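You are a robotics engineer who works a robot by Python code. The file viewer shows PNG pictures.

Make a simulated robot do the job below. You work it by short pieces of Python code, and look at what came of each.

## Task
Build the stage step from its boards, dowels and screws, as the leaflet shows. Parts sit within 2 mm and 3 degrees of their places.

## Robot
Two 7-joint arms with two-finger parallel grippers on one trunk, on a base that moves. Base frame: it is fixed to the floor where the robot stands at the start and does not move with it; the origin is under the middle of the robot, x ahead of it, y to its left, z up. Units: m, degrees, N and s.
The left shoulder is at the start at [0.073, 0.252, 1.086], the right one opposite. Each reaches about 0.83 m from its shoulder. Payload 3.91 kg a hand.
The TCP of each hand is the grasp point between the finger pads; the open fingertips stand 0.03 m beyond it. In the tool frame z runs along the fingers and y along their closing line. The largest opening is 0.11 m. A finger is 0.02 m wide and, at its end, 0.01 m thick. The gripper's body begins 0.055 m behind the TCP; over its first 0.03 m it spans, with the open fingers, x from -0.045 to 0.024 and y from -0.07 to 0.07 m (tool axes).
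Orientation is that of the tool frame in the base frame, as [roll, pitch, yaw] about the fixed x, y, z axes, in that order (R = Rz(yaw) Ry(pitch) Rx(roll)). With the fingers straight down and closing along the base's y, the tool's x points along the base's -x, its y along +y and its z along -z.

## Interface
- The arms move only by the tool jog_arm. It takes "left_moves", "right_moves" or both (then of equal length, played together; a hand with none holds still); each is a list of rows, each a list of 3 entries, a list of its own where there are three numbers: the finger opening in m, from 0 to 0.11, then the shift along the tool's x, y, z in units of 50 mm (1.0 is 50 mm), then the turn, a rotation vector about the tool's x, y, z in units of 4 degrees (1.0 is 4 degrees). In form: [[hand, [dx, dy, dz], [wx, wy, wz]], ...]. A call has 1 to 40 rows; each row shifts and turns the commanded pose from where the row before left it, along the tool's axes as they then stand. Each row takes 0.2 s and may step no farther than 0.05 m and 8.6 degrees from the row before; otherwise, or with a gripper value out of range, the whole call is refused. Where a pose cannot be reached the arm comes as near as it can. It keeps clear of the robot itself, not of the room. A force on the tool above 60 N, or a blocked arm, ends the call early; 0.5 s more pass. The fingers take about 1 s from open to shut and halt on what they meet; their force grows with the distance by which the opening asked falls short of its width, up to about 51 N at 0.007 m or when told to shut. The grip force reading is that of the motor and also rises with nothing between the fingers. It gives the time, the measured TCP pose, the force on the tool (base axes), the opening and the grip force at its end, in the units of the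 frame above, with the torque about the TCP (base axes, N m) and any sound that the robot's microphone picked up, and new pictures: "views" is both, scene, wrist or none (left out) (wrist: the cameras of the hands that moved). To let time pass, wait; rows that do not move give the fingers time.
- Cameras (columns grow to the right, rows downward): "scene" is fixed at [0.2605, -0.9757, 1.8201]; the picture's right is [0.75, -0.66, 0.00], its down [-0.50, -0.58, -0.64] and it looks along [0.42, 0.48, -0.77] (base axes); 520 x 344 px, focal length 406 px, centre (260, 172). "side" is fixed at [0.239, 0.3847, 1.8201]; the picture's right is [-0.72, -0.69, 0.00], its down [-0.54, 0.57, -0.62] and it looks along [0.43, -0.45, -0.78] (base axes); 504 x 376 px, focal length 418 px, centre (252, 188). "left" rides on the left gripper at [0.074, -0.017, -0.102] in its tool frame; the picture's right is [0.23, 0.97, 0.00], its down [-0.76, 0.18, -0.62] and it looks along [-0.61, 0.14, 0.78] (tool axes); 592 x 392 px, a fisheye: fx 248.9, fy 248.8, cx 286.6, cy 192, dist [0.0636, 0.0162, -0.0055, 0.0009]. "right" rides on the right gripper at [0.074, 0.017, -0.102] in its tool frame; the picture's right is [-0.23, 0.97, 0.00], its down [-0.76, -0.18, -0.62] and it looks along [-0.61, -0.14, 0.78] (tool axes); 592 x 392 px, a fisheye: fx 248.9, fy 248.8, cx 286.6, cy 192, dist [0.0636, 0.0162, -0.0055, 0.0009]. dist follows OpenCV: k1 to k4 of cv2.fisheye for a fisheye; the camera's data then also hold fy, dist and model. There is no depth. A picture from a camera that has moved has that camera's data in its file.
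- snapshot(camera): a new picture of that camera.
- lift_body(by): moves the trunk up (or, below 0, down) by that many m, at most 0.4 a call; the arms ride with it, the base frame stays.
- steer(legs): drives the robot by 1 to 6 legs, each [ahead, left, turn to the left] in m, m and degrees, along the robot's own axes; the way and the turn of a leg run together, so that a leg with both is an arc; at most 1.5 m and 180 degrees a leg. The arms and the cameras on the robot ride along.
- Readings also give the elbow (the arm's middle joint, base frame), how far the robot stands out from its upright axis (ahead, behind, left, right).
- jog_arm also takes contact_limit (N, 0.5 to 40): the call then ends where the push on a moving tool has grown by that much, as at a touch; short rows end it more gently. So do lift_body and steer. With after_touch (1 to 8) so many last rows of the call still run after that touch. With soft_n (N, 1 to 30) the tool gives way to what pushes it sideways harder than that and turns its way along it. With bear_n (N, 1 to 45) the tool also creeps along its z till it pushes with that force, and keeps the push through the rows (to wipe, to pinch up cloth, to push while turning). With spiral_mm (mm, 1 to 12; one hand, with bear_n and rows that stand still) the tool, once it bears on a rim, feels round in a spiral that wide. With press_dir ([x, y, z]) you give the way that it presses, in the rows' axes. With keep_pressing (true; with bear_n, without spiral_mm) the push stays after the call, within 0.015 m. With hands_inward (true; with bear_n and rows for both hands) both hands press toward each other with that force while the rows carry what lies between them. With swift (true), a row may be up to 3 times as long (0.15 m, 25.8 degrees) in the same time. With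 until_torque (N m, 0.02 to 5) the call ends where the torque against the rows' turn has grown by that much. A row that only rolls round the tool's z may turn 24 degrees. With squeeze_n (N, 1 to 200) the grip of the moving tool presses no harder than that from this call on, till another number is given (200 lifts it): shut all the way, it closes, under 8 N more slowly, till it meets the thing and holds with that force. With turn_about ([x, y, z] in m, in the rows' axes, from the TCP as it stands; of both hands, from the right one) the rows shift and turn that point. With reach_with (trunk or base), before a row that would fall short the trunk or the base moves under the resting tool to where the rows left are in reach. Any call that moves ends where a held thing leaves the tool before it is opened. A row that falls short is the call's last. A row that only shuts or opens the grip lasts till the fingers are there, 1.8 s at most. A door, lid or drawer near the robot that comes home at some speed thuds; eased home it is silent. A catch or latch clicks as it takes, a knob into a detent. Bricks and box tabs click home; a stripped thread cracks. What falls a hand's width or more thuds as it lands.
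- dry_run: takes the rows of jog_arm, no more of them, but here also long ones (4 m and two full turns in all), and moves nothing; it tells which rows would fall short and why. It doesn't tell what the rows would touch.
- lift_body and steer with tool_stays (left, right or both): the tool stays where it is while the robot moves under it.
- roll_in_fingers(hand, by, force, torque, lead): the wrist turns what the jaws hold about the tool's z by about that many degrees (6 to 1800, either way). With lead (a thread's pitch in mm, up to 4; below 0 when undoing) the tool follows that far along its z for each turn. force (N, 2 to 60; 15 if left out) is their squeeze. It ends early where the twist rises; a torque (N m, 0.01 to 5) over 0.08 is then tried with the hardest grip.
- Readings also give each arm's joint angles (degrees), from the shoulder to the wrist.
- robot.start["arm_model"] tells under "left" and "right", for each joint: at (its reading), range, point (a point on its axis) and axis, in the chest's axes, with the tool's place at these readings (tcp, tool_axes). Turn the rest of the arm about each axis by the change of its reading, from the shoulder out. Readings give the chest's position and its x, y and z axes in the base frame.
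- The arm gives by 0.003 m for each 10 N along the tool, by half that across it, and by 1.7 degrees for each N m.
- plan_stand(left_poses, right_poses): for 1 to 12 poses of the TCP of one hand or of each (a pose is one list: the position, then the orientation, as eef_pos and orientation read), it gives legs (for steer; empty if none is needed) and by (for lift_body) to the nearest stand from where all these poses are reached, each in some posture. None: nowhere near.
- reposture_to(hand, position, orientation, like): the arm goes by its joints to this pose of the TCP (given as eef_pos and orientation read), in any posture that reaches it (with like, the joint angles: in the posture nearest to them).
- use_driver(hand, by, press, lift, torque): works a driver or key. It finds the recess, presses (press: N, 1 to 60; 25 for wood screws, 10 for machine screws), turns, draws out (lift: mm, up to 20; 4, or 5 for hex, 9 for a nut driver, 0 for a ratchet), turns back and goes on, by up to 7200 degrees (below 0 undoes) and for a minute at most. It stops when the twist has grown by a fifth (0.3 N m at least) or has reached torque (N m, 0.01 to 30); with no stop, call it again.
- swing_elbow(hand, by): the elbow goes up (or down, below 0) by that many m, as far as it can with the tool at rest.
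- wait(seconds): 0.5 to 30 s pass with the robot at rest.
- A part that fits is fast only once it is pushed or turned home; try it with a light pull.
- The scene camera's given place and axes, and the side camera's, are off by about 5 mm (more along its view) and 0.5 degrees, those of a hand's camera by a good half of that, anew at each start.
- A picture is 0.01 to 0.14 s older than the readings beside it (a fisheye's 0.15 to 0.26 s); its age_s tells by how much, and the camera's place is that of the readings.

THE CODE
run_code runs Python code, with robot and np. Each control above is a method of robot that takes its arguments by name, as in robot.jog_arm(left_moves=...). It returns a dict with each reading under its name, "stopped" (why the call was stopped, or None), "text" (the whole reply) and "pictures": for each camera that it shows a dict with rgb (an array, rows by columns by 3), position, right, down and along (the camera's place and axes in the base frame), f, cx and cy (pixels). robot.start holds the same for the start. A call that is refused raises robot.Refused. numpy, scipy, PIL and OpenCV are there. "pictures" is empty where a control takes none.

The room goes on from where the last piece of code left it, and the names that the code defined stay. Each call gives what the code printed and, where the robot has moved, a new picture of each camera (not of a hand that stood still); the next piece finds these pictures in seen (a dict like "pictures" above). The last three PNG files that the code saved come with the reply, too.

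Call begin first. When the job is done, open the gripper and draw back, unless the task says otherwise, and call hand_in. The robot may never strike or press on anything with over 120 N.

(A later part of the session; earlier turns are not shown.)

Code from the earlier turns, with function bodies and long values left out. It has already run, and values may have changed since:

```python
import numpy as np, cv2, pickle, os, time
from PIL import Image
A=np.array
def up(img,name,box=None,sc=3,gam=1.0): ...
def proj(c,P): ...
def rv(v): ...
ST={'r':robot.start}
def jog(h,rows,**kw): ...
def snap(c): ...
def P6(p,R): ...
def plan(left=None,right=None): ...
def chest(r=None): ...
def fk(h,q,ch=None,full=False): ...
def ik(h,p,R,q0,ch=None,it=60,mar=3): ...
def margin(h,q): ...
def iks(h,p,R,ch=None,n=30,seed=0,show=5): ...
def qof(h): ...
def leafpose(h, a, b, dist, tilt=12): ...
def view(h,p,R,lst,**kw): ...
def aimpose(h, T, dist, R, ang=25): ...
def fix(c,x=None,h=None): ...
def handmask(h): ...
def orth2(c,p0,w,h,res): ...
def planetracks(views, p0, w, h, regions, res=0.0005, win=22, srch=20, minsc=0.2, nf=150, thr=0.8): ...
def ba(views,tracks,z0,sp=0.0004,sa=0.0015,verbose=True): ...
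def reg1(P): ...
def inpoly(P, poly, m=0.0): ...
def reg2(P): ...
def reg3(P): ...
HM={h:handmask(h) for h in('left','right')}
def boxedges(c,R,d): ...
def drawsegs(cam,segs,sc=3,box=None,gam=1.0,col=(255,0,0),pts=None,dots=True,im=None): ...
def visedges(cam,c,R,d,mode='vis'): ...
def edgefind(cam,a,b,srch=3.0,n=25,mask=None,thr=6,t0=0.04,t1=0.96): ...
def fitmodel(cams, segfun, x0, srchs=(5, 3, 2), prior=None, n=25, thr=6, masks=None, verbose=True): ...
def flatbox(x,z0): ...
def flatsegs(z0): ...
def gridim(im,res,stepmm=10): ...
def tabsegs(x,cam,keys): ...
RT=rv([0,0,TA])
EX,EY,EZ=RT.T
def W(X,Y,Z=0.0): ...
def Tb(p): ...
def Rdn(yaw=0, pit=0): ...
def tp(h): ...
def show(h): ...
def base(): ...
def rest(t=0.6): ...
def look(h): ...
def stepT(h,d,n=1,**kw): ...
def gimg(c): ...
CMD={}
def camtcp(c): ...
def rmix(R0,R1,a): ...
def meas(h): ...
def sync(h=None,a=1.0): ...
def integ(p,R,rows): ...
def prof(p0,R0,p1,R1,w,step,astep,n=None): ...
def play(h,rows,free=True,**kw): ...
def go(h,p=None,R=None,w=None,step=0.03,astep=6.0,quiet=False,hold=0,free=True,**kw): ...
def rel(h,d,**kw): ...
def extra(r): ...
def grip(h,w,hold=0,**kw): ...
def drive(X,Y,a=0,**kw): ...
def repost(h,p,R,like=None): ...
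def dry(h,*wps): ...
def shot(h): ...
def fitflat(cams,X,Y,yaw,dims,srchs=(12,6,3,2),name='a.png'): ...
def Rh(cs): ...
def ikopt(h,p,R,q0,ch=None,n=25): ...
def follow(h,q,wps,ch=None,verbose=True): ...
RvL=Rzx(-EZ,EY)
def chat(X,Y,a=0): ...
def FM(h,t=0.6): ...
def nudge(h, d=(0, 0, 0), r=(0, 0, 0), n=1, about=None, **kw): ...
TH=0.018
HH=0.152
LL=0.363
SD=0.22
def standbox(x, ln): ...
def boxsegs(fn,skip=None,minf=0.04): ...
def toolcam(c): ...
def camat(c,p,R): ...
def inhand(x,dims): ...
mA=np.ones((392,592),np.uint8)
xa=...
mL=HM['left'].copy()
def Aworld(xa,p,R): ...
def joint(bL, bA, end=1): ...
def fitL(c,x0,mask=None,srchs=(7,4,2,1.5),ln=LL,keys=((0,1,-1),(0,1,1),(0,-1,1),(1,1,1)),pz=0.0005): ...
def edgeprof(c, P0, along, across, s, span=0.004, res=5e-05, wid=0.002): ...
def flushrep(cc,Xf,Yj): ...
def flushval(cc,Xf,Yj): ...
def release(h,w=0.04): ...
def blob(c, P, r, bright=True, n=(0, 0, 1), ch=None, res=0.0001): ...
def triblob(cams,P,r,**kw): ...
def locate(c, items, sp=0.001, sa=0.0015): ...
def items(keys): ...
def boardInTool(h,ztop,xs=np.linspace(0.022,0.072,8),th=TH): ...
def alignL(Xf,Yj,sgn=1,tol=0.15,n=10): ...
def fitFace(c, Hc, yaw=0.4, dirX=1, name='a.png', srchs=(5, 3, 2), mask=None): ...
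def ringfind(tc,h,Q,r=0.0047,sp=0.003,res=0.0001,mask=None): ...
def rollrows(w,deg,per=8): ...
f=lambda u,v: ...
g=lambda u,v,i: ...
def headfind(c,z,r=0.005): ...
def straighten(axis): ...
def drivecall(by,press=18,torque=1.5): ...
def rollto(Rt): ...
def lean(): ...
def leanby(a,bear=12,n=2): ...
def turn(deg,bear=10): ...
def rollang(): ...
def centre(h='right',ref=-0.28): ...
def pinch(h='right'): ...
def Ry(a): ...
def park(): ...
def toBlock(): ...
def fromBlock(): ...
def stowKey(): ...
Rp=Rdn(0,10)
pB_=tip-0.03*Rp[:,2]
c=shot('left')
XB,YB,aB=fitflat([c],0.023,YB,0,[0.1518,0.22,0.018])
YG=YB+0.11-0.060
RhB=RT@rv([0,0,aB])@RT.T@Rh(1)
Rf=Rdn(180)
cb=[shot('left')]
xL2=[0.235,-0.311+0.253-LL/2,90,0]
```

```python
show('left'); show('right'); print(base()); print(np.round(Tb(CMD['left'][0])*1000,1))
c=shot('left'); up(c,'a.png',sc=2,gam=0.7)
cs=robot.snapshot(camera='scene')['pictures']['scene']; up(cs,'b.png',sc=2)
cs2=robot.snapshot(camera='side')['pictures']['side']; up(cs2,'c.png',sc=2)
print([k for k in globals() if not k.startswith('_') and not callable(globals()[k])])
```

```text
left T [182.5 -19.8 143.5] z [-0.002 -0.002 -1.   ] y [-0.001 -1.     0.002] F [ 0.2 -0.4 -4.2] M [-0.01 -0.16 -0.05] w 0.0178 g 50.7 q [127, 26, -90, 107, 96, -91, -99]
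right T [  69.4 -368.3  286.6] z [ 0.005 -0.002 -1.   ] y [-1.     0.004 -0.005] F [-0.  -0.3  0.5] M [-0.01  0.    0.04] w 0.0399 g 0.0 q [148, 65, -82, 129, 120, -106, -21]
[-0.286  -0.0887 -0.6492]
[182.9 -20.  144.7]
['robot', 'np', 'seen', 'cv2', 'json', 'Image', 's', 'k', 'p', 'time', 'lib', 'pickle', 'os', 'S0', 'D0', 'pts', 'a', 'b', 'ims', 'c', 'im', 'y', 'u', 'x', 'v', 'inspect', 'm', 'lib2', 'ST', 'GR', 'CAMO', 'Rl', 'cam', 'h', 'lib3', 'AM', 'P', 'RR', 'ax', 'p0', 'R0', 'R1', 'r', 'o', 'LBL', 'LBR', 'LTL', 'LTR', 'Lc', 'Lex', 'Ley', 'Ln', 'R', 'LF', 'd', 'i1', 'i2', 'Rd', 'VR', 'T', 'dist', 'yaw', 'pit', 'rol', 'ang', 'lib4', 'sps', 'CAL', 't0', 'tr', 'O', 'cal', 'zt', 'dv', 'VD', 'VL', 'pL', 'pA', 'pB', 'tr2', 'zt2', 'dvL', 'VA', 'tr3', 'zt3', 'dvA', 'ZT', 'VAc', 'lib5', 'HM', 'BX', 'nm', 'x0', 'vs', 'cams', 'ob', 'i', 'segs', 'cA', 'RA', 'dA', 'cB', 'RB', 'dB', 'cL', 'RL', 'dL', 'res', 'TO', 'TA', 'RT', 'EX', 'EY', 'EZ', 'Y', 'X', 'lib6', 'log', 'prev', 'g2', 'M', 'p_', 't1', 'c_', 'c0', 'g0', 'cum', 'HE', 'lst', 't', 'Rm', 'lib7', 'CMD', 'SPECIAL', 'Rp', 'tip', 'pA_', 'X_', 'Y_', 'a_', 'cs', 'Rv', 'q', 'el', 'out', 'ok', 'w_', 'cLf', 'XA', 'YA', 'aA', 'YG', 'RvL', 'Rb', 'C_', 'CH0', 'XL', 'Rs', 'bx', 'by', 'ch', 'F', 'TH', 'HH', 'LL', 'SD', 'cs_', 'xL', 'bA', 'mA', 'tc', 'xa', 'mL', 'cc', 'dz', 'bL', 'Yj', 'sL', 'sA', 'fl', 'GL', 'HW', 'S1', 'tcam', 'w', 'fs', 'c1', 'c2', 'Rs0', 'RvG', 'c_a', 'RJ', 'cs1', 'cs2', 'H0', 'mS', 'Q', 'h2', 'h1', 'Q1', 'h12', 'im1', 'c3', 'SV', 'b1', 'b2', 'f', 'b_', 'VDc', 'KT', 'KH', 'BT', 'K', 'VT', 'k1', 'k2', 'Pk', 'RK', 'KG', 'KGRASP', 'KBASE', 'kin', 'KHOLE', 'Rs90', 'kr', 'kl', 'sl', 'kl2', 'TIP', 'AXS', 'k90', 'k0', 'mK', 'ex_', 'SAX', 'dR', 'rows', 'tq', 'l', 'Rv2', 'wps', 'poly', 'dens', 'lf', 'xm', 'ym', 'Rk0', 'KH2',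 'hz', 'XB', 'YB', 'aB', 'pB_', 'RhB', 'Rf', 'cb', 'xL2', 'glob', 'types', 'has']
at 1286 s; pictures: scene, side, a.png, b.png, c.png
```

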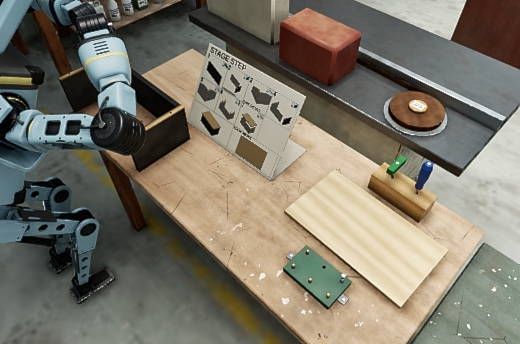

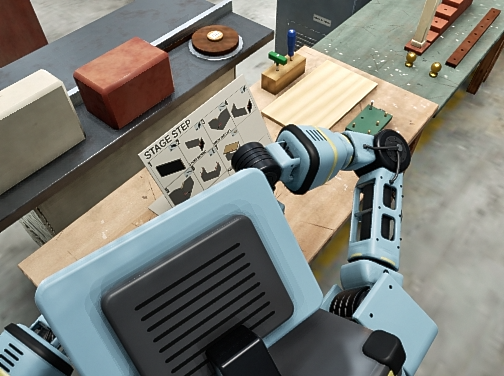

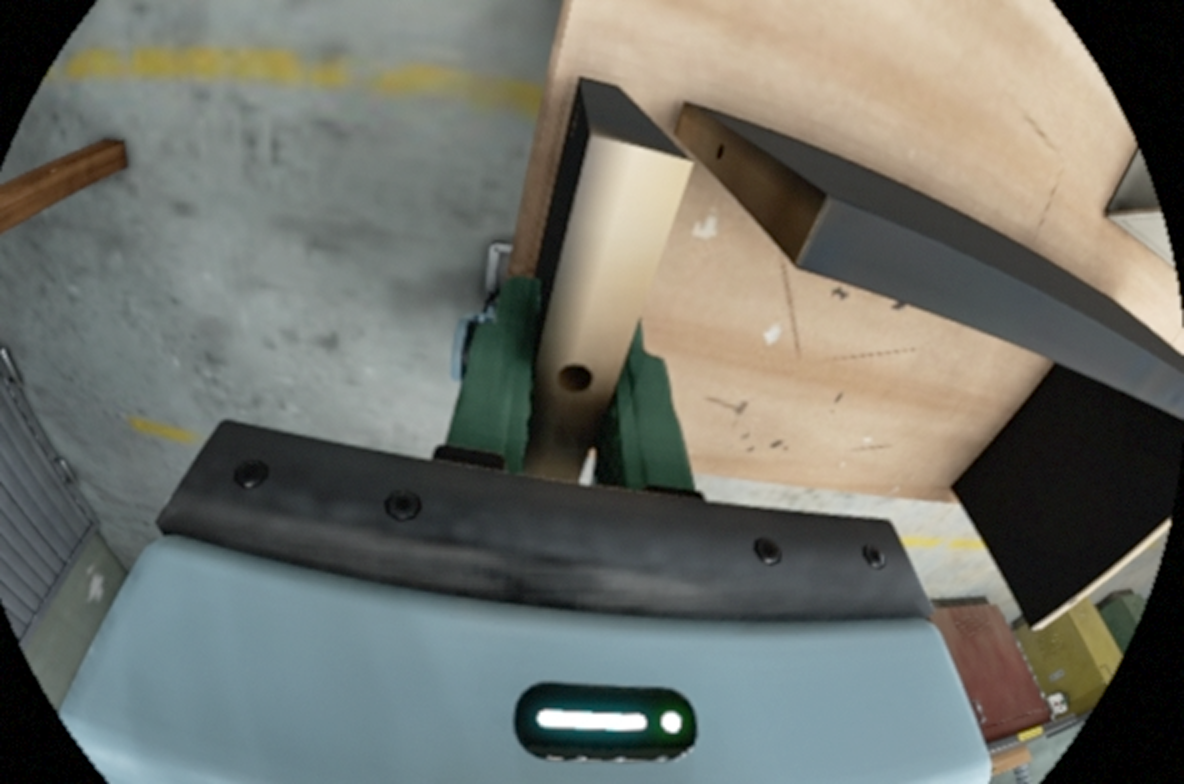

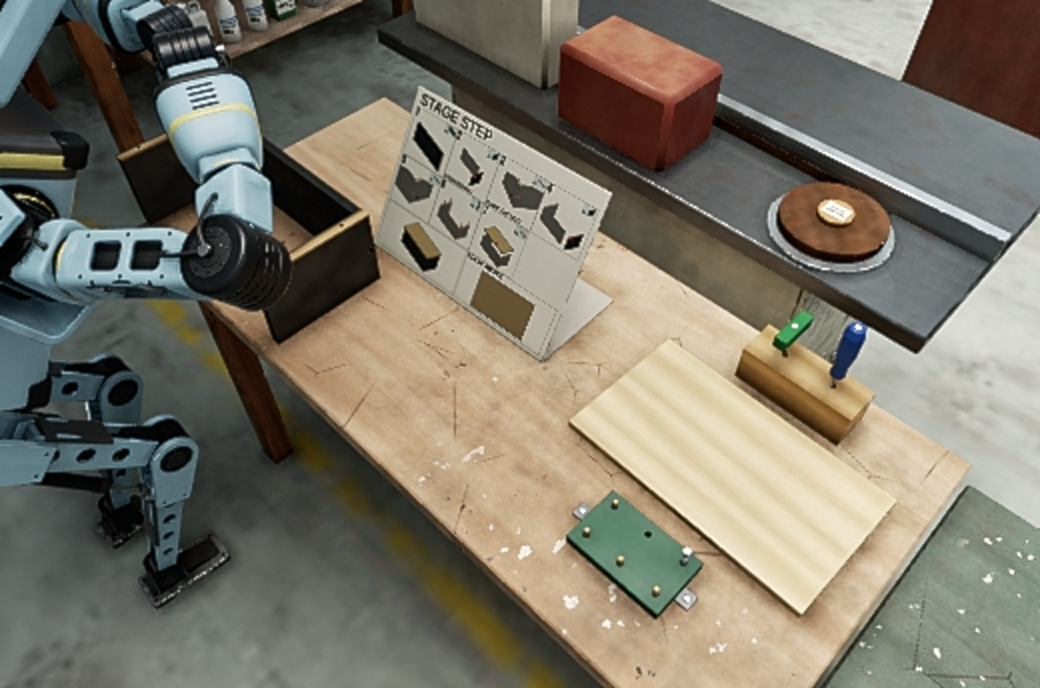

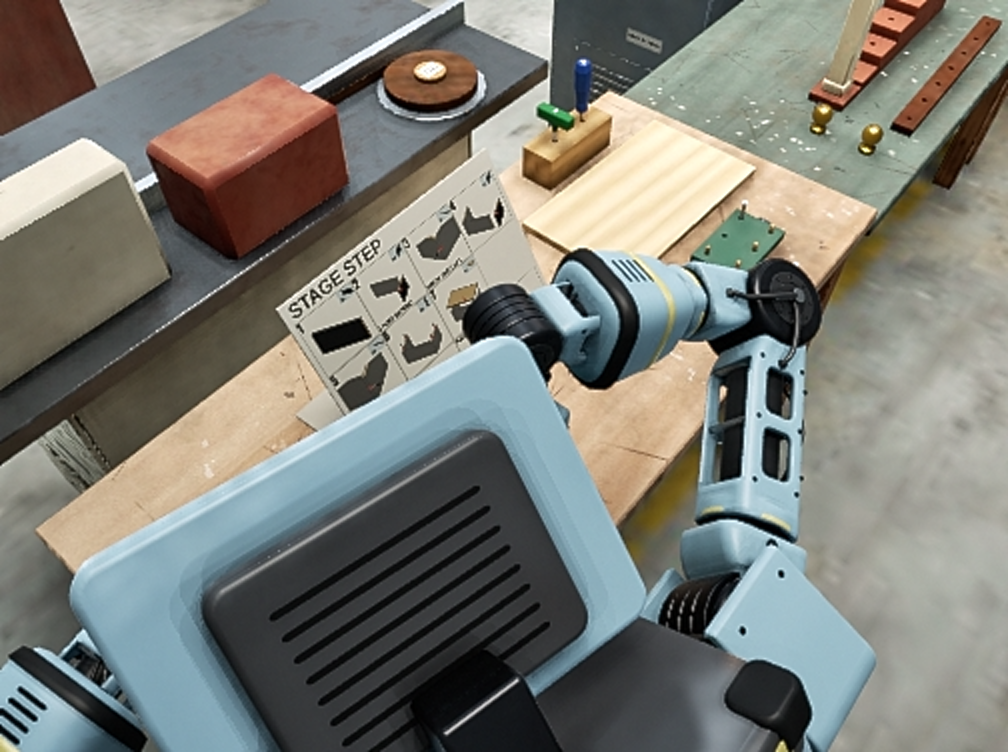

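```python
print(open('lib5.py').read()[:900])
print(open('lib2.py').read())
print(xa, np.shape(mA), np.shape(mL))
tc=toolcam(c)
xb0=A([0.06,0,-0.016,0,0,0])
b=inhand(xb0,[SD,TH,HH])
segs=[(e[0],e[1]) for e in visedges(tc,*b)]
im=drawsegs(tc,segs,4,(230,20,480,250),gam=0.6)
p0,R0=camtcp(c); cc=camat(c,p0,R0)
bL=standbox([0.235,-0.2425,90,0],LL)
im=drawsegs(cc,[(e[0],e[1]) for e in visedges(cc,*bL)],4,(230,20,480,250),im=im,col=(0,255,0))
Image.fromarray(im).save('a.png')
```

```text
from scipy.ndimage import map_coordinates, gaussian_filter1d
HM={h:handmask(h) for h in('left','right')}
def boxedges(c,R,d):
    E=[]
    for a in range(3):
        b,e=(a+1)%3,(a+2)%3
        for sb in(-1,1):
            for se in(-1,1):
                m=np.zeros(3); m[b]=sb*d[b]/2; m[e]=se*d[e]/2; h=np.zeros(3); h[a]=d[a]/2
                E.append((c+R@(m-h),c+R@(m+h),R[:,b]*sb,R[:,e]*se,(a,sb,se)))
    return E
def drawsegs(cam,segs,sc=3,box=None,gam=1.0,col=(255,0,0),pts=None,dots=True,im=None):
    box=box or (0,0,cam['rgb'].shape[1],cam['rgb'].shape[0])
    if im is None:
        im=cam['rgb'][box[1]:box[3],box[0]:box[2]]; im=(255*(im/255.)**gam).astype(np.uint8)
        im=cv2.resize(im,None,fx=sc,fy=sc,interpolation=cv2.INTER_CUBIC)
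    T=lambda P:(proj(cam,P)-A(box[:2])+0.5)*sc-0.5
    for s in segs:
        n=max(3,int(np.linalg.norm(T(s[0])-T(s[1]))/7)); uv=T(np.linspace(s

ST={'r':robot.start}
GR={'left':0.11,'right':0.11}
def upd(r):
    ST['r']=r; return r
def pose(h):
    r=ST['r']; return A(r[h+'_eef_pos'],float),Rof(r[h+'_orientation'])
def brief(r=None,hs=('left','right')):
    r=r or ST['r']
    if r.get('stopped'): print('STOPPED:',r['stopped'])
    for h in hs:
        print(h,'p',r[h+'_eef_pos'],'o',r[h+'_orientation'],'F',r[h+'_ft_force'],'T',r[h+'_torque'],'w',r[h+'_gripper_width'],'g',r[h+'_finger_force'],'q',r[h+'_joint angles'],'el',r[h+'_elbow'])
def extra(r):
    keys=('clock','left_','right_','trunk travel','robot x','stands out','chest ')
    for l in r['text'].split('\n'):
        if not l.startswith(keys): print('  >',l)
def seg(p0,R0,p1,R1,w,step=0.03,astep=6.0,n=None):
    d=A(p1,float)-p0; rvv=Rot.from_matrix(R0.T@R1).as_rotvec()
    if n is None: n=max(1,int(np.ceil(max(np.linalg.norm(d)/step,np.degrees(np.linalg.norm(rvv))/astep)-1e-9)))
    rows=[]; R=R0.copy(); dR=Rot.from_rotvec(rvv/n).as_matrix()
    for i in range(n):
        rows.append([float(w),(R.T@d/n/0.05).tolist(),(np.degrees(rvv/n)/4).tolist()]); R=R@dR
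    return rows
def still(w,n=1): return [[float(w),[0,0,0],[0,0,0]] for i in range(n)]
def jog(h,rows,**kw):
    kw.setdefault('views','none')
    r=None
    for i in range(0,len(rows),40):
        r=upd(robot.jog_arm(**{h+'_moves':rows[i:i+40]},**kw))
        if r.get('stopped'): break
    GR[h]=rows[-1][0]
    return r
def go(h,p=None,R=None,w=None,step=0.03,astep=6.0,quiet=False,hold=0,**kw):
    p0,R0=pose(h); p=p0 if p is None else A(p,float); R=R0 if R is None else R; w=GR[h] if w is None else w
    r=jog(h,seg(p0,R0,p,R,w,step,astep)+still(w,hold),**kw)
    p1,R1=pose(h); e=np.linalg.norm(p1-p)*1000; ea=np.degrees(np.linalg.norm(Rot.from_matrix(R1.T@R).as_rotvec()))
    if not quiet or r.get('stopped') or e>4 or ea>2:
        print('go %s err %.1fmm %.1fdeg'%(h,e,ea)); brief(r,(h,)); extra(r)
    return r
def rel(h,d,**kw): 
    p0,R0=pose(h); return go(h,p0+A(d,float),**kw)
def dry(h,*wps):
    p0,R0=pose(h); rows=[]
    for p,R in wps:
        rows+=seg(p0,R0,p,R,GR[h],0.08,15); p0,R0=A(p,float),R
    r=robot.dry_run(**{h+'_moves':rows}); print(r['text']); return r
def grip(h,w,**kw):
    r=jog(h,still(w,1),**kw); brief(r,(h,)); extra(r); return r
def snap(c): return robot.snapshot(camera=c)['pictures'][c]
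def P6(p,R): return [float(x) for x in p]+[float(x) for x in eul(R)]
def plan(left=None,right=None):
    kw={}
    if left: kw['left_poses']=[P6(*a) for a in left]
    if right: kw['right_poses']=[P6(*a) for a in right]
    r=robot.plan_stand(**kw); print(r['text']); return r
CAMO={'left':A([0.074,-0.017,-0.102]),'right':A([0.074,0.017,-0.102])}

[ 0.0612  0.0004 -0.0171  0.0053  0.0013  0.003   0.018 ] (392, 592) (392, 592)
at 1286 s; pictures: a.png
```

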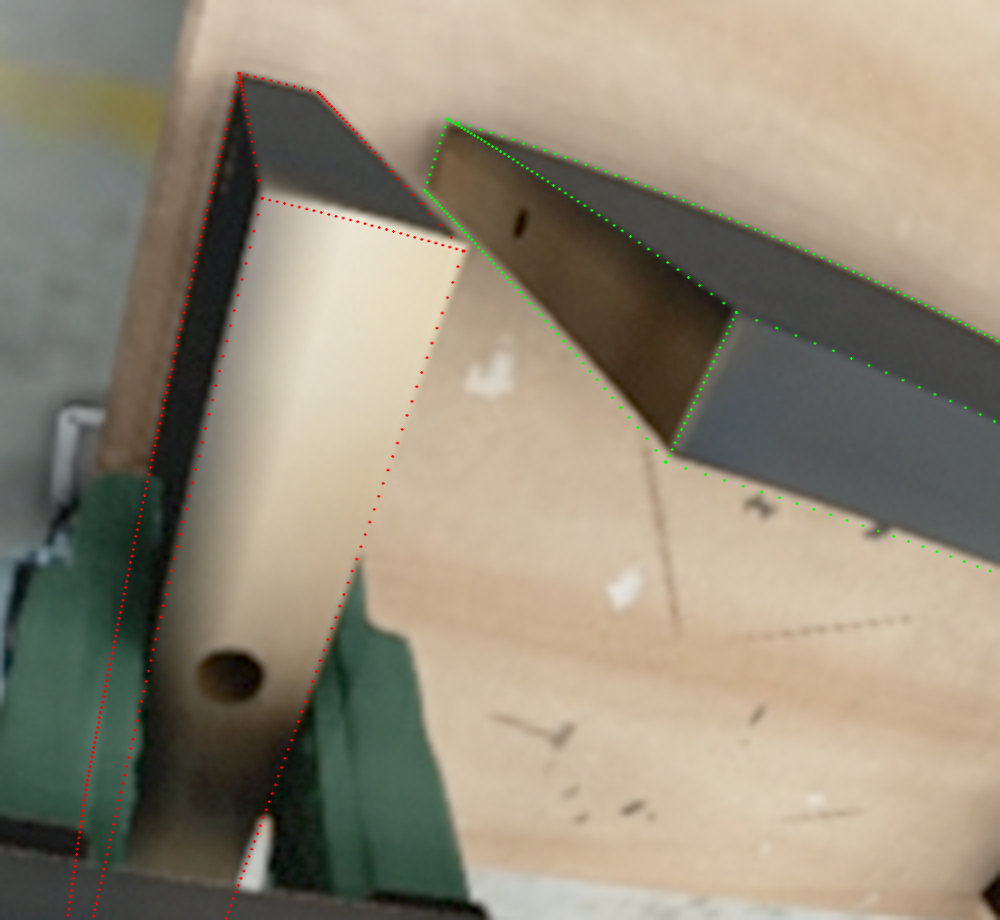

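```python
mB=HM['left'].copy()*0+1; mB=mB.astype(bool); mB[135:,:275]=False; mB[155:,:345]=False; mB[230:]=False; mB[:,560:]=False
def fitB(c,x0,verbose=True):
    tc=toolcam(c)
    sf=boxsegs(lambda x:[inhand(x,[SD,TH,HH])],minf=0.02)
    x,ob=fitmodel([tc],sf,x0,(4,2,1.5),n=80,thr=3,masks=[mB],prior=[.003,.002,.003,.02,.02,.02],verbose=verbose)
    if verbose: print([(o[1],len(o[2])) for o in ob],x*1000)
    return x
xb=fitB(c,xb0)
def fitL2(cc,x0,mask=None,srchs=(4,2,1.5),verbose=True):
    def fn(x):
        b=standbox([x[0],x[1],x[2]*1000,x[3]*1000],LL); return [(b[0]+EZ*x[4],b[1],b[2])]
    x,ob=fitmodel([cc],boxsegs(fn,skip=lambda k:(k[1]!=0 and ((k[1]==1 and k[3]==-1) or (k[1]==2 and k[2]==-1))),minf=0.02),[x0[0],x0[1],x0[2]/1000,x0[3]/1000,0],srchs,thr=3,n=80,masks=[mask],prior=[1,1,1,1,0.001],verbose=verbose)
    if verbose: print([(o[1],len(o[2])) for o in ob])
    return [x[0],x[1],x[2]*1000,x[3]*1000],x[4]
mL2=np.ones((392,592),bool); mL2[:,:332]=False; mL2[:,570:]=False
xL3,dz=fitL2(cc,[0.235,-0.2425,90,0],mL2); print(xL3,dz)
bL=standbox(xL3,LL); bL=(bL[0]+EZ*dz,bL[1],bL[2]); bB=Aworld(xb,p0,R0)
def cornersT(b): 
    c_,R_,d_=b; return {(i,j,k):Tb(c_+R_@(A([i,j,k])*d_/2))*1000 for i in(-1,1) for j in(-1,1) for k in(-1,1)}
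for k,v in cornersT(bB).items(): print('B',k,np.round(v,1))
for k,v in cornersT(bL).items(): print('L',k,np.round(v,1))
im=drawsegs(cc,[(e[0],e[1]) for e in visedges(cc,*bB)],3,(230,20,592,330),gam=0.6)
im=drawsegs(cc,[(e[0],e[1]) for e in visedges(cc,*bL)],3,(230,20,592,330),im=im,col=(0,255,0))
Image.fromarray(im).save('a.png')
```

```text
fit n 368 med 0.05 px
[((0, 0, -1, -1), 10), ((0, 0, -1, 1), 36), ((0, 0, 1, -1), 6), ((0, 1, -1, 1), 80), ((0, 1, 1, 1), 80), ((0, 2, 1, -1), 70), ((0, 2, 1, 1), 80)] [ 60.6709  -0.252  -15.763    1.5121  -3.6047  -1.6767]
fit n 443 med 0.21 px
[((0, 0, -1, -1), 80), ((0, 0, -1, 1), 33), ((0, 0, 1, 1), 40), ((0, 1, -1, 1), 80), ((0, 1, 1, 1), 77), ((0, 2, 1, -1), 63), ((0, 2, 1, 1), 65)]
[np.float64(0.23495676569427362), np.float64(-0.2433633939098553), np.float64(90.00322316165898), np.float64(0.04192635623435382)] -0.0021212010140134324
B (-1, -1, -1) [ 23.3 -11.4 161.2]
B (-1, -1, 1) [ 22.4 -11.5   9.2]
B (-1, 1, -1) [ 23.3 -29.4 161.2]
B (-1, 1, 1) [ 22.5 -29.5   9.2]
B (1, -1, -1) [243.2 -10.6 160. ]
B (1, -1, 1) [242.4 -10.7   8. ]
B (1, 1, -1) [243.3 -28.6 160. ]
B (1, 1, 1) [242.5 -28.7   8. ]
L (-1, -1, -1) [ 244.  -424.9   -2.1]
L (-1, -1, 1) [ 244.1 -424.9  149.9]
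L (-1, 1, -1) [ 226.  -424.9   -2.1]
L (-1, 1, 1) [ 226.1 -424.9  149.9]
L (1, -1, -1) [243.9 -61.9  -2.1]
L (1, -1, 1) [244.1 -61.9 149.9]
L (1, 1, -1) [225.9 -61.9  -2.1]
L (1, 1, 1) [226.1 -61.9 149.9]
at 1286 s; pictures: a.png
```

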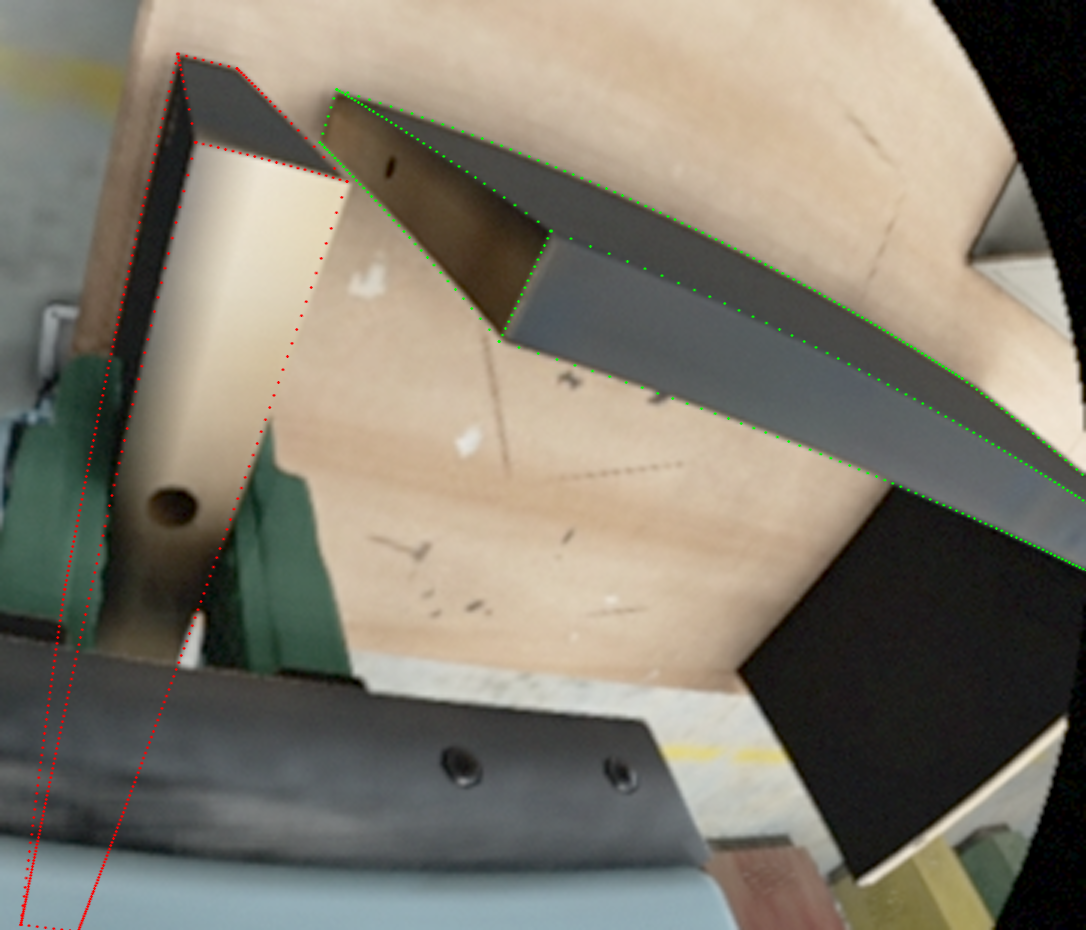

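```python
def jointB(verbose=True):
    global xb,xL3,c,cc
    c=shot('left'); p0,R0=camtcp(c); cc=camat(c,p0,R0)
    bB=Aworld(xb,p0,R0)
    # mask: only pixels clearly right of the held board
    m=np.ones((392,592),bool); m[:,570:]=False
    cB_,RB_,dB_=bB; P=A([cB_+RB_@(A([i,j,k])*dB_/2) for i in(-1,1) for j in(-1,1) for k in(-1,1)])
    pts=np.concatenate([proj(cc,np.linspace(P[i],P[j],30)) for i in range(8) for j in range(i)])
    mm=np.zeros((392,592),np.uint8); cv2.fillConvexPoly(mm,cv2.convexHull(pts.astype(np.int32)),1); mm=cv2.dilate(mm,np.ones((7,7),np.uint8))
    m&=(mm==0); m[150:,:352]=False; m[235:]=False
    x,dz=fitL2(cc,xL3,m,verbose=verbose); bL=standbox(x,LL); bL=(bL[0]+EZ*dz,bL[1],bL[2])
    CB,CL=cornersT(bB),cornersT(bL)
    print('L',np.round(x,4),'dz %.1f'%(dz*1000))
    print('B front inner top-L',np.round(CB[(1,1,-1)]-CL[(1,-1,1)],2),'bottom',np.round(CB[(1,1,1)]-CL[(1,-1,-1)],2),'B rear-front (bottom)',np.round(CB[(-1,1,1)]-CB[(1,1,1)],1))
    im=drawsegs(cc,[(e[0],e[1]) for e in visedges(cc,*bB)],4,(260,20,500,230),gam=0.6)
    im=drawsegs(cc,[(e[0],e[1]) for e in visedges(cc,*bL)],4,(260,20,500,230),im=im,col=(0,255,0)); Image.fromarray(im).save('a.png')
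    return x
nudge('left',(0.8,-29,-6),(0,-0.3,-0.2),n=8,contact_limit=4); show('left'); x=jointB()
```

```text
left T [182.1 -48.6 138.1] z [ 0.003 -0.002 -1.   ] y [-0.008 -1.     0.002] F [-0.8  0.2 -3.9] M [-0.01 -0.19 -0.02] w 0.0178 g 50.6 q [127, 21, -91, 104, 95, -90, -97]
fit n 243 med 0.07 px
[((0, 0, -1, -1), 80), ((0, 0, -1, 1), 38), ((0, 0, 1, 1), 45), ((0, 1, 1, 1), 75)]
L [ 0.2348 -0.2441 90.1104 -0.0974] dz -3.6
B front inner top-L [0.48 4.49 5.74] bottom [0.28 4.6  5.74] B rear-front (bottom) [-220.     1.1   -0.1]
at 1289 s; pictures: scene, left, side, a.png
```

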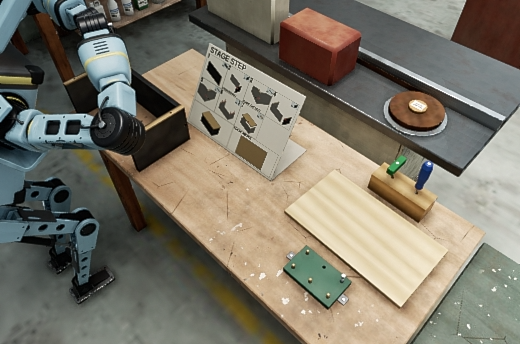

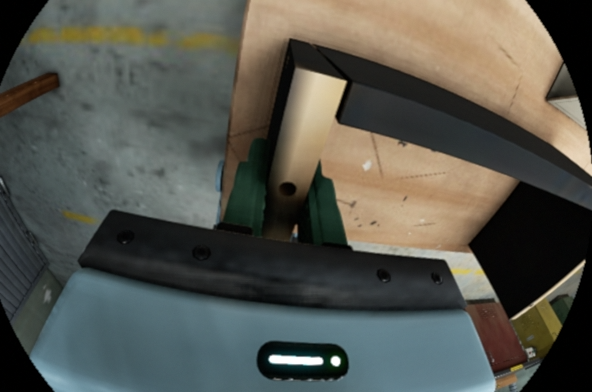

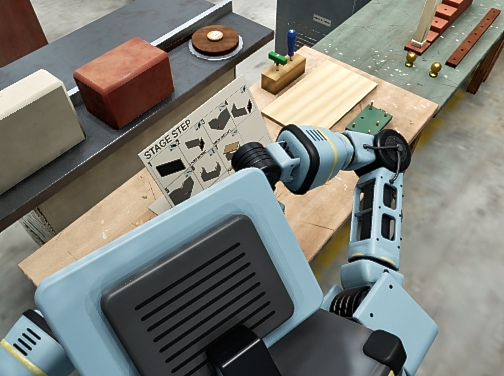

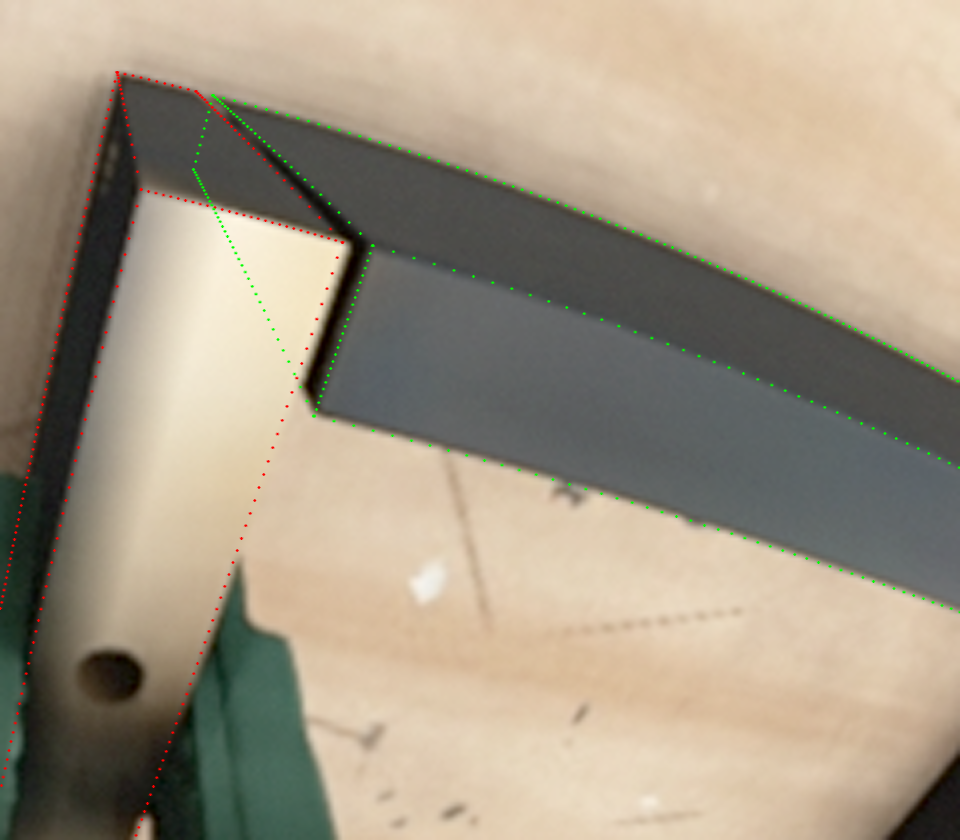

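```python
nudge('left',(0,0,0),(0,0,0.25))
F0,M0=FM('left'); print(np.round(F0,1),np.round(M0,2))
for i in range(10):
    nudge('left',(0,0,-0.7)); F,M=FM('left'); print(np.round(Tb(CMD['left'][0])*1000,1),np.round(F,1),np.round(M,2))
    if F[2]-F0[2]>1.5: break
x=jointB()
```

```text
[ 0.1  0.1 -3.1] [-0.   -0.15  0.02]
[183.7 -49.  138. ] [ 0.1 -0.1 -4. ] [-0.01 -0.18  0.04]
[183.7 -49.  137.3] [-0.6  0.3 -4.8] [ 0.03 -0.18  0.  ]
[183.7 -49.  136.6] [-0.6  0.9 -3.8] [-0.01 -0.16  0.  ]
[183.7 -49.  135.9] [ 0.1 -0.3 -3.6] [ 0.   -0.23 -0.01]
[183.7 -49.  135.2] [ 0.5  0.7 -2.7] [-0.   -0.02 -0.04]
[183.7 -49.  134.5] [ 1.7  0.5 -0.2] [ 0.02  0.06 -0.02]
fit n 242 med 0.09 px
[((0, 0, -1, -1), 80), ((0, 0, -1, 1), 37), ((0, 0, 1, 1), 44), ((0, 1, 1, 1), 76)]
L [ 0.2365 -0.2438 90.1839 -0.0177] dz -3.7
B front inner top-L [0.59 4.38 2.4 ] bottom [0.11 4.5  2.4 ] B rear-front (bottom) [-220.    -1.     0.6]
at 1296 s; pictures: scene, left, side, a.png
```

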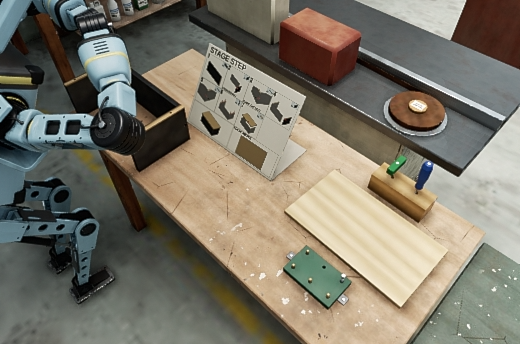

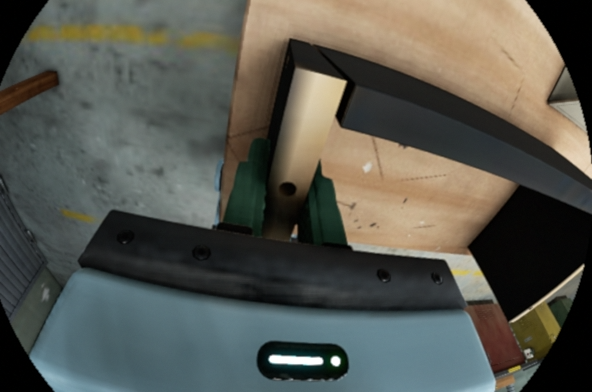

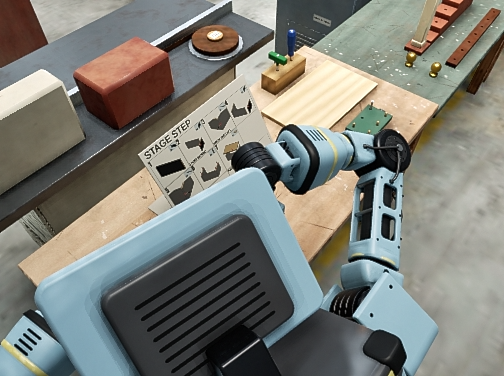

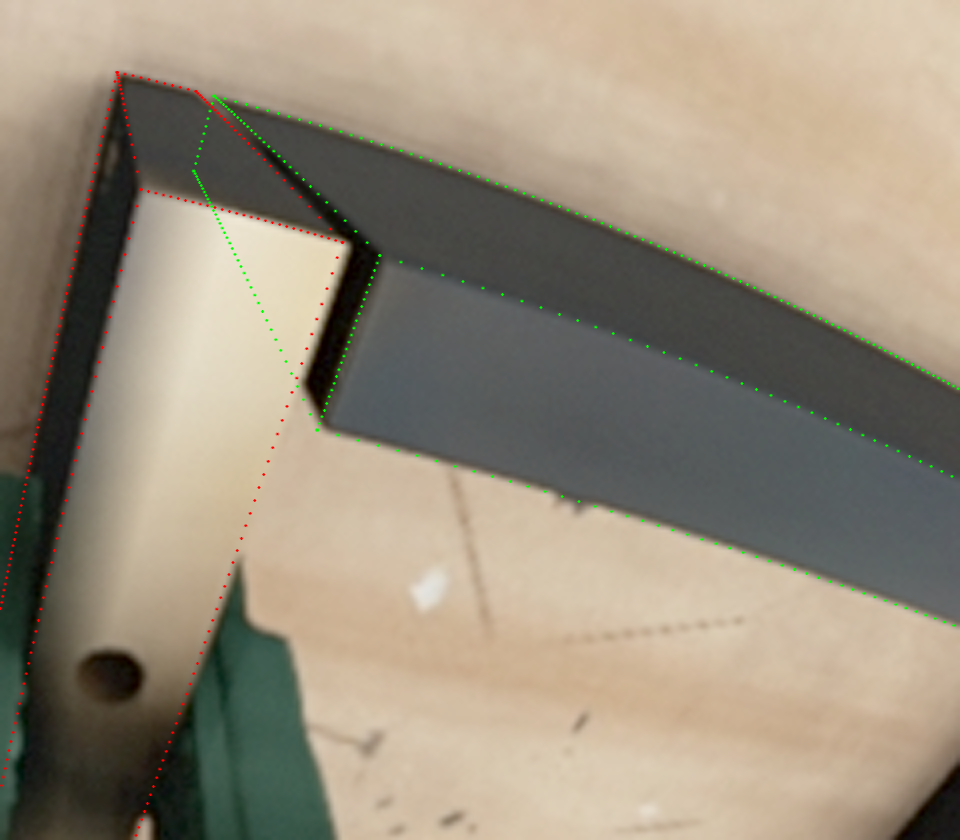

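```python
nudge('left',(0,0,0.7)); 
nudge('left',(0,-2.5,0),n=2); F,M=FM('left'); print(np.round(F,1),np.round(M,2))
for i in range(8):
    nudge('left',(0,-0.7,0)); F,M=FM('left'); print(np.round(Tb(CMD['left'][0])*1000,1),np.round(F,1),np.round(M,2))
    if F[1]>2.2: break
x=jointB()
Xf=x[0]+TH/2-np.radians(x[2]-90)*LL/2; Yj=x[1]+LL/2; print(Xf,Yj,flushval(cc,Xf,Yj))
up(c,'b.png',(280,25,400,145),8,gam=0.5)
```

```text
[ 0.5  0.7 -2.1] [ 0.05  0.03 -0.05]
[183.7 -52.2 135.2] [ 0.   0.3 -2.8] [-0.   -0.02 -0.02]
[183.7 -52.9 135.2] [ 0.4  0.8 -3.5] [ 0.1  -0.02 -0.05]
[183.7 -53.6 135.2] [ 0.1  3.  -3.2] [-0.04 -0.06  0.08]
fit n 166 med 0.07 px
[((0, 0, -1, -1), 80), ((0, 0, -1, 1), 37), ((0, 0, 1, 1), 44)]
L [ 0.2358 -0.2304 90.0258 -0.0428] dz -3.9
B front inner top-L [  0.97 -11.78   2.83] bottom [  0.93 -11.28   2.83] B rear-front (bottom) [-220.    -1.7   -0.1]
0.2447496333348063 -0.048921662215013484 [-0.57, 0.44]
at 1302 s; pictures: scene, left, side, a.png, b.png
```

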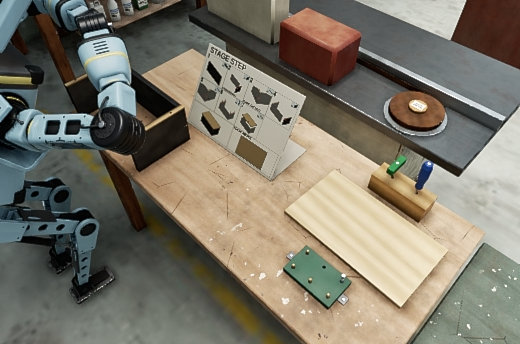

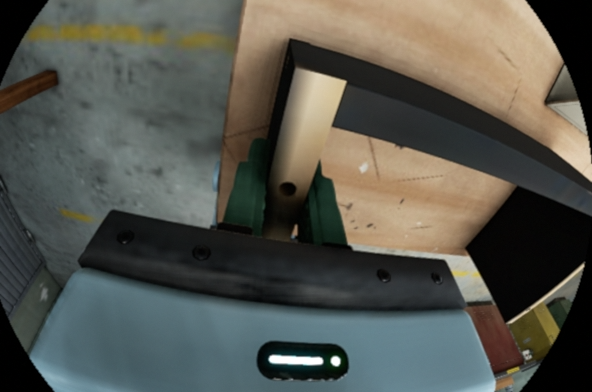

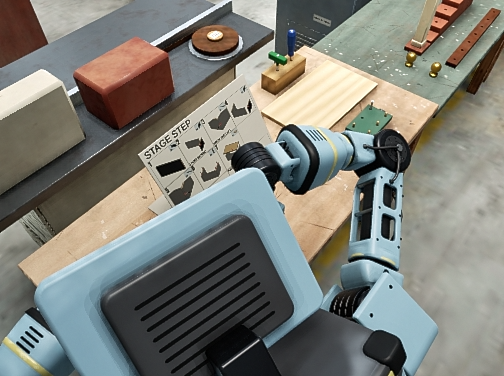

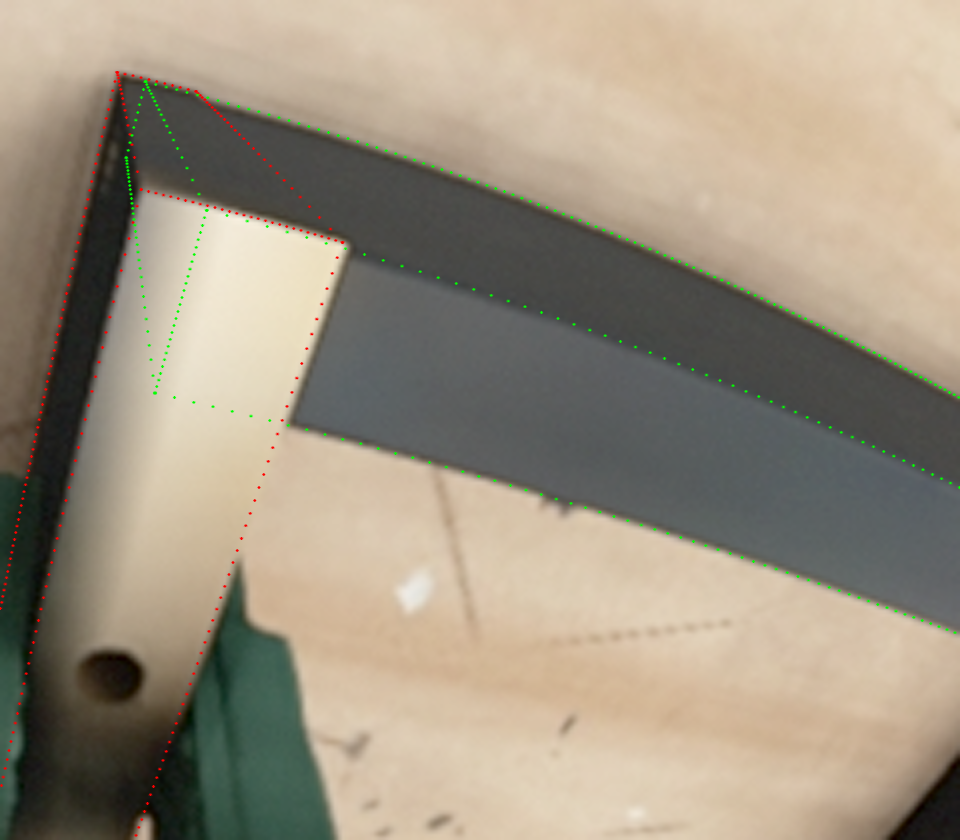

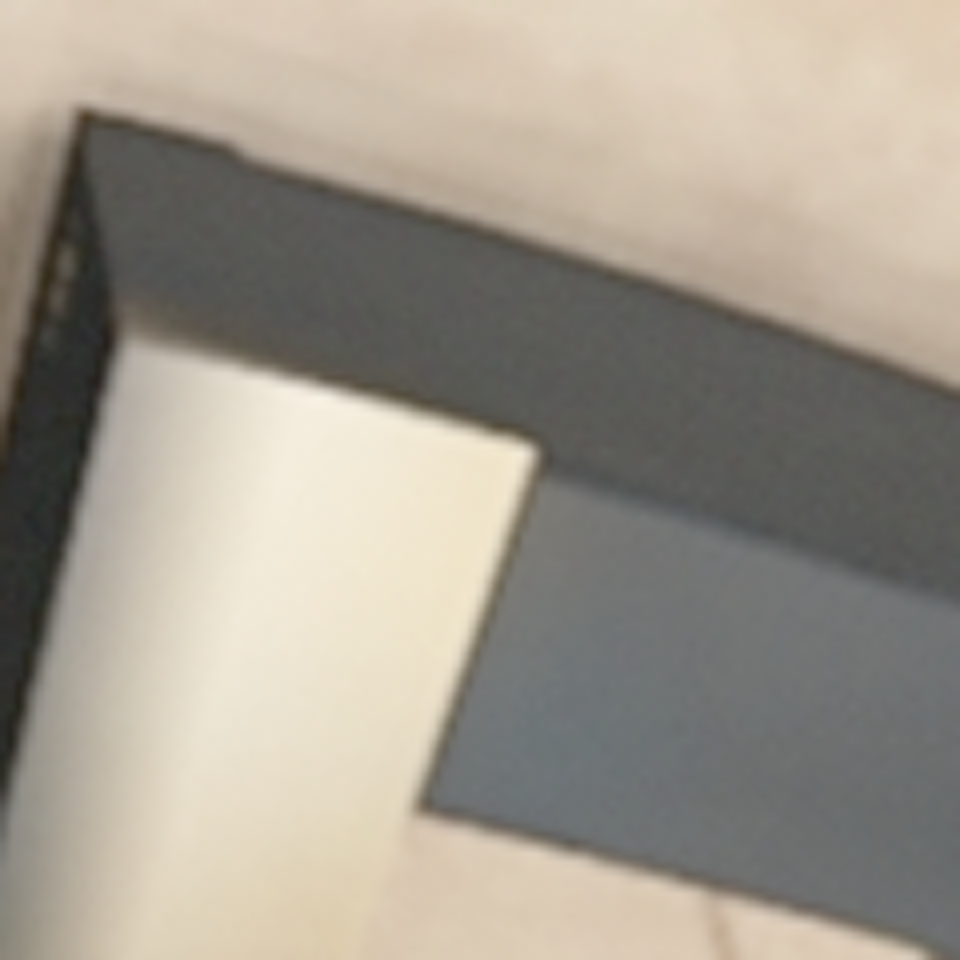

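```python
def flushB():
    global c,cc
    c=shot('left'); p0,R0=camtcp(c); cc=camat(c,p0,R0); CB=cornersT(Aworld(xb,p0,R0)); P=CB[(1,1,-1)]/1000
    fl=flushval(cc,P[0],P[1]); d=CB[(-1,1,1)]-CB[(1,1,1)]
    e=edgeprof(cc,W(P[0],P[1],0),EY,EX,np.linspace(-0.16,-0.02,10)); yl=-np.degrees(np.polyfit(np.linspace(-160,-20,10),e,1)[0])
    F,M=FM('left'); print(np.round(Tb(CMD['left'][0])*1000,1),'flush',fl,'yawB %.2f yawL %.2f'%(np.degrees(-d[1]/220),yl),np.round(F,1),np.round(M,2)); return fl
flushB()
nudge('left',(0,0.8,0)); nudge('left',(-0.8,0,0),(0,0,-0.2)); flushB()
nudge('left',(0,-0.7,0)); flushB()
up(c,'b.png',(280,25,400,145),8,gam=0.5)
```

```text
[183.7 -53.6 135.2] flush [1.13, 0.95] yawB 0.43 yawL 0.15 [ 0.4  3.9 -3.2] [-0.08 -0.09  0.17]
[182.9 -52.8 135.2] flush [-0.1, -0.25] yawB 0.22 yawL 0.12 [ 1.2 -0.6 -2.4] [-0.01 -0.05 -0.02]
[182.9 -53.5 135.2] flush [-0.13, -0.16] yawB 0.22 yawL 0.10 [ 0.6  0.5 -2.9] [ 0.06 -0.04 -0.02]
at 1306 s; pictures: scene, side, b.png
```

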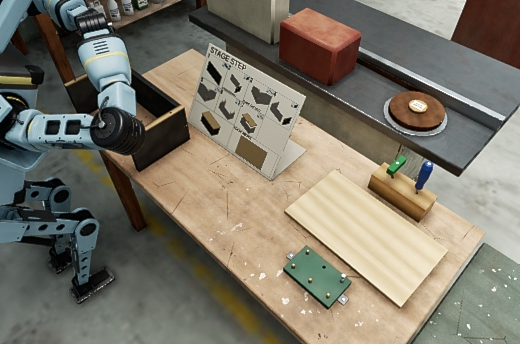

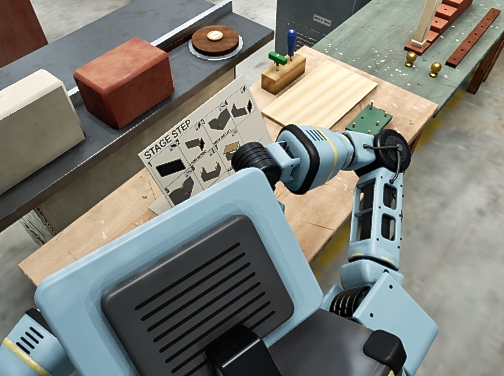

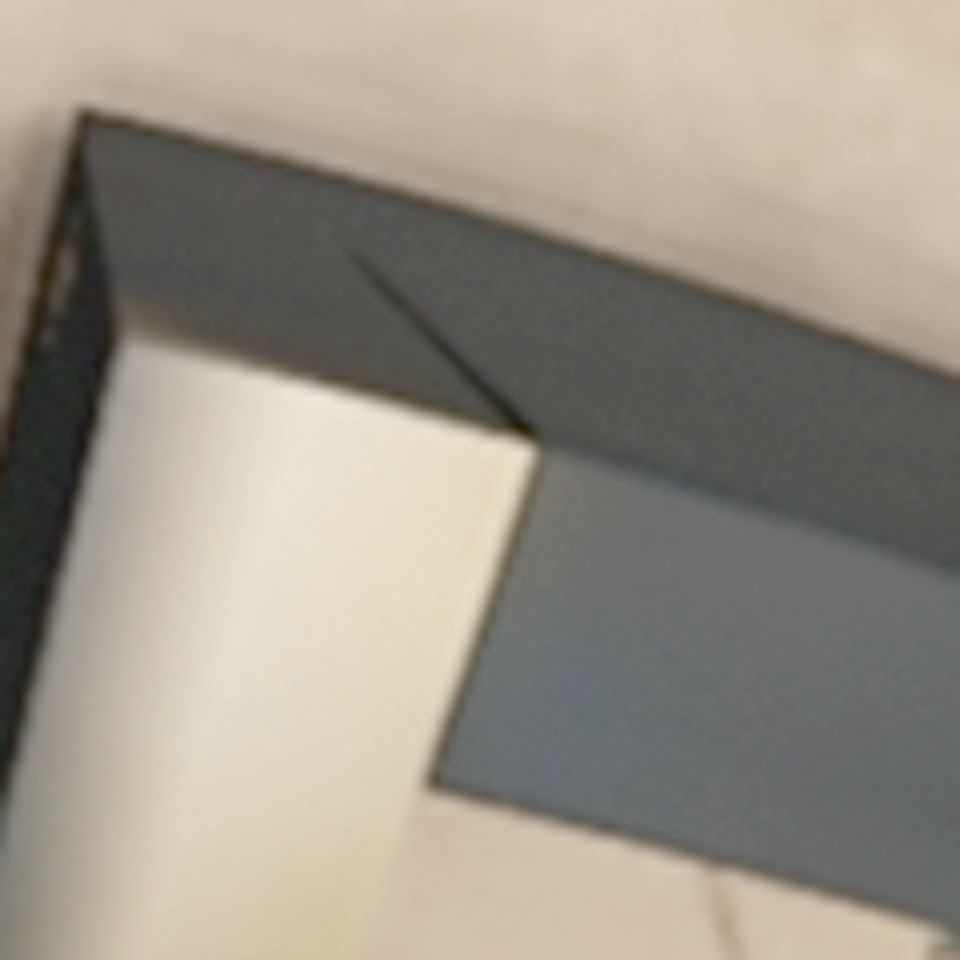

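```python
nudge('left',(0,-0.5,0)); flushB()
nudge('left',(0,0,-0.7)); flushB()
c_before=c
release('left'); flushB()
im=np.hstack([cv2.resize((255*(k['rgb'][25:145,280:400]/255.)**0.5).astype(np.uint8),None,fx=5,fy=5,interpolation=cv2.INTER_CUBIC) for k in(c_before,c)]); Image.fromarray(im).save('b.png')
```

```text
[182.9 -54.  135.2] flush [-0.95, -0.53] yawB 0.26 yawL -0.04 [-0.6  2.6 -2.7] [-0.   -0.05  0.12]
[182.9 -54.  134.5] flush [-0.98, -0.57] yawB 0.20 yawL 0.09 [ 1.4  2.3 -0.1] [-0.03 -0.05  0.17]
left T [182.1 -53.6 135.5] z [ 0.002  0.    -1.   ] y [ 0.001 -1.     0.   ] F [-0.5 -0.6  0.7] M [-0.02 -0.01 -0.01] w 0.0399 g 0.0 q [126, 20, -91, 104, 95, -90, -97]
[182.9 -54.  134.5] flush [-1.07, -0.48] yawB 0.21 yawL 0.08 [ 0.3  0.6 -0.7] [ 0.    0.01 -0.02]
at 1313 s; pictures: scene, left, side, b.png
```

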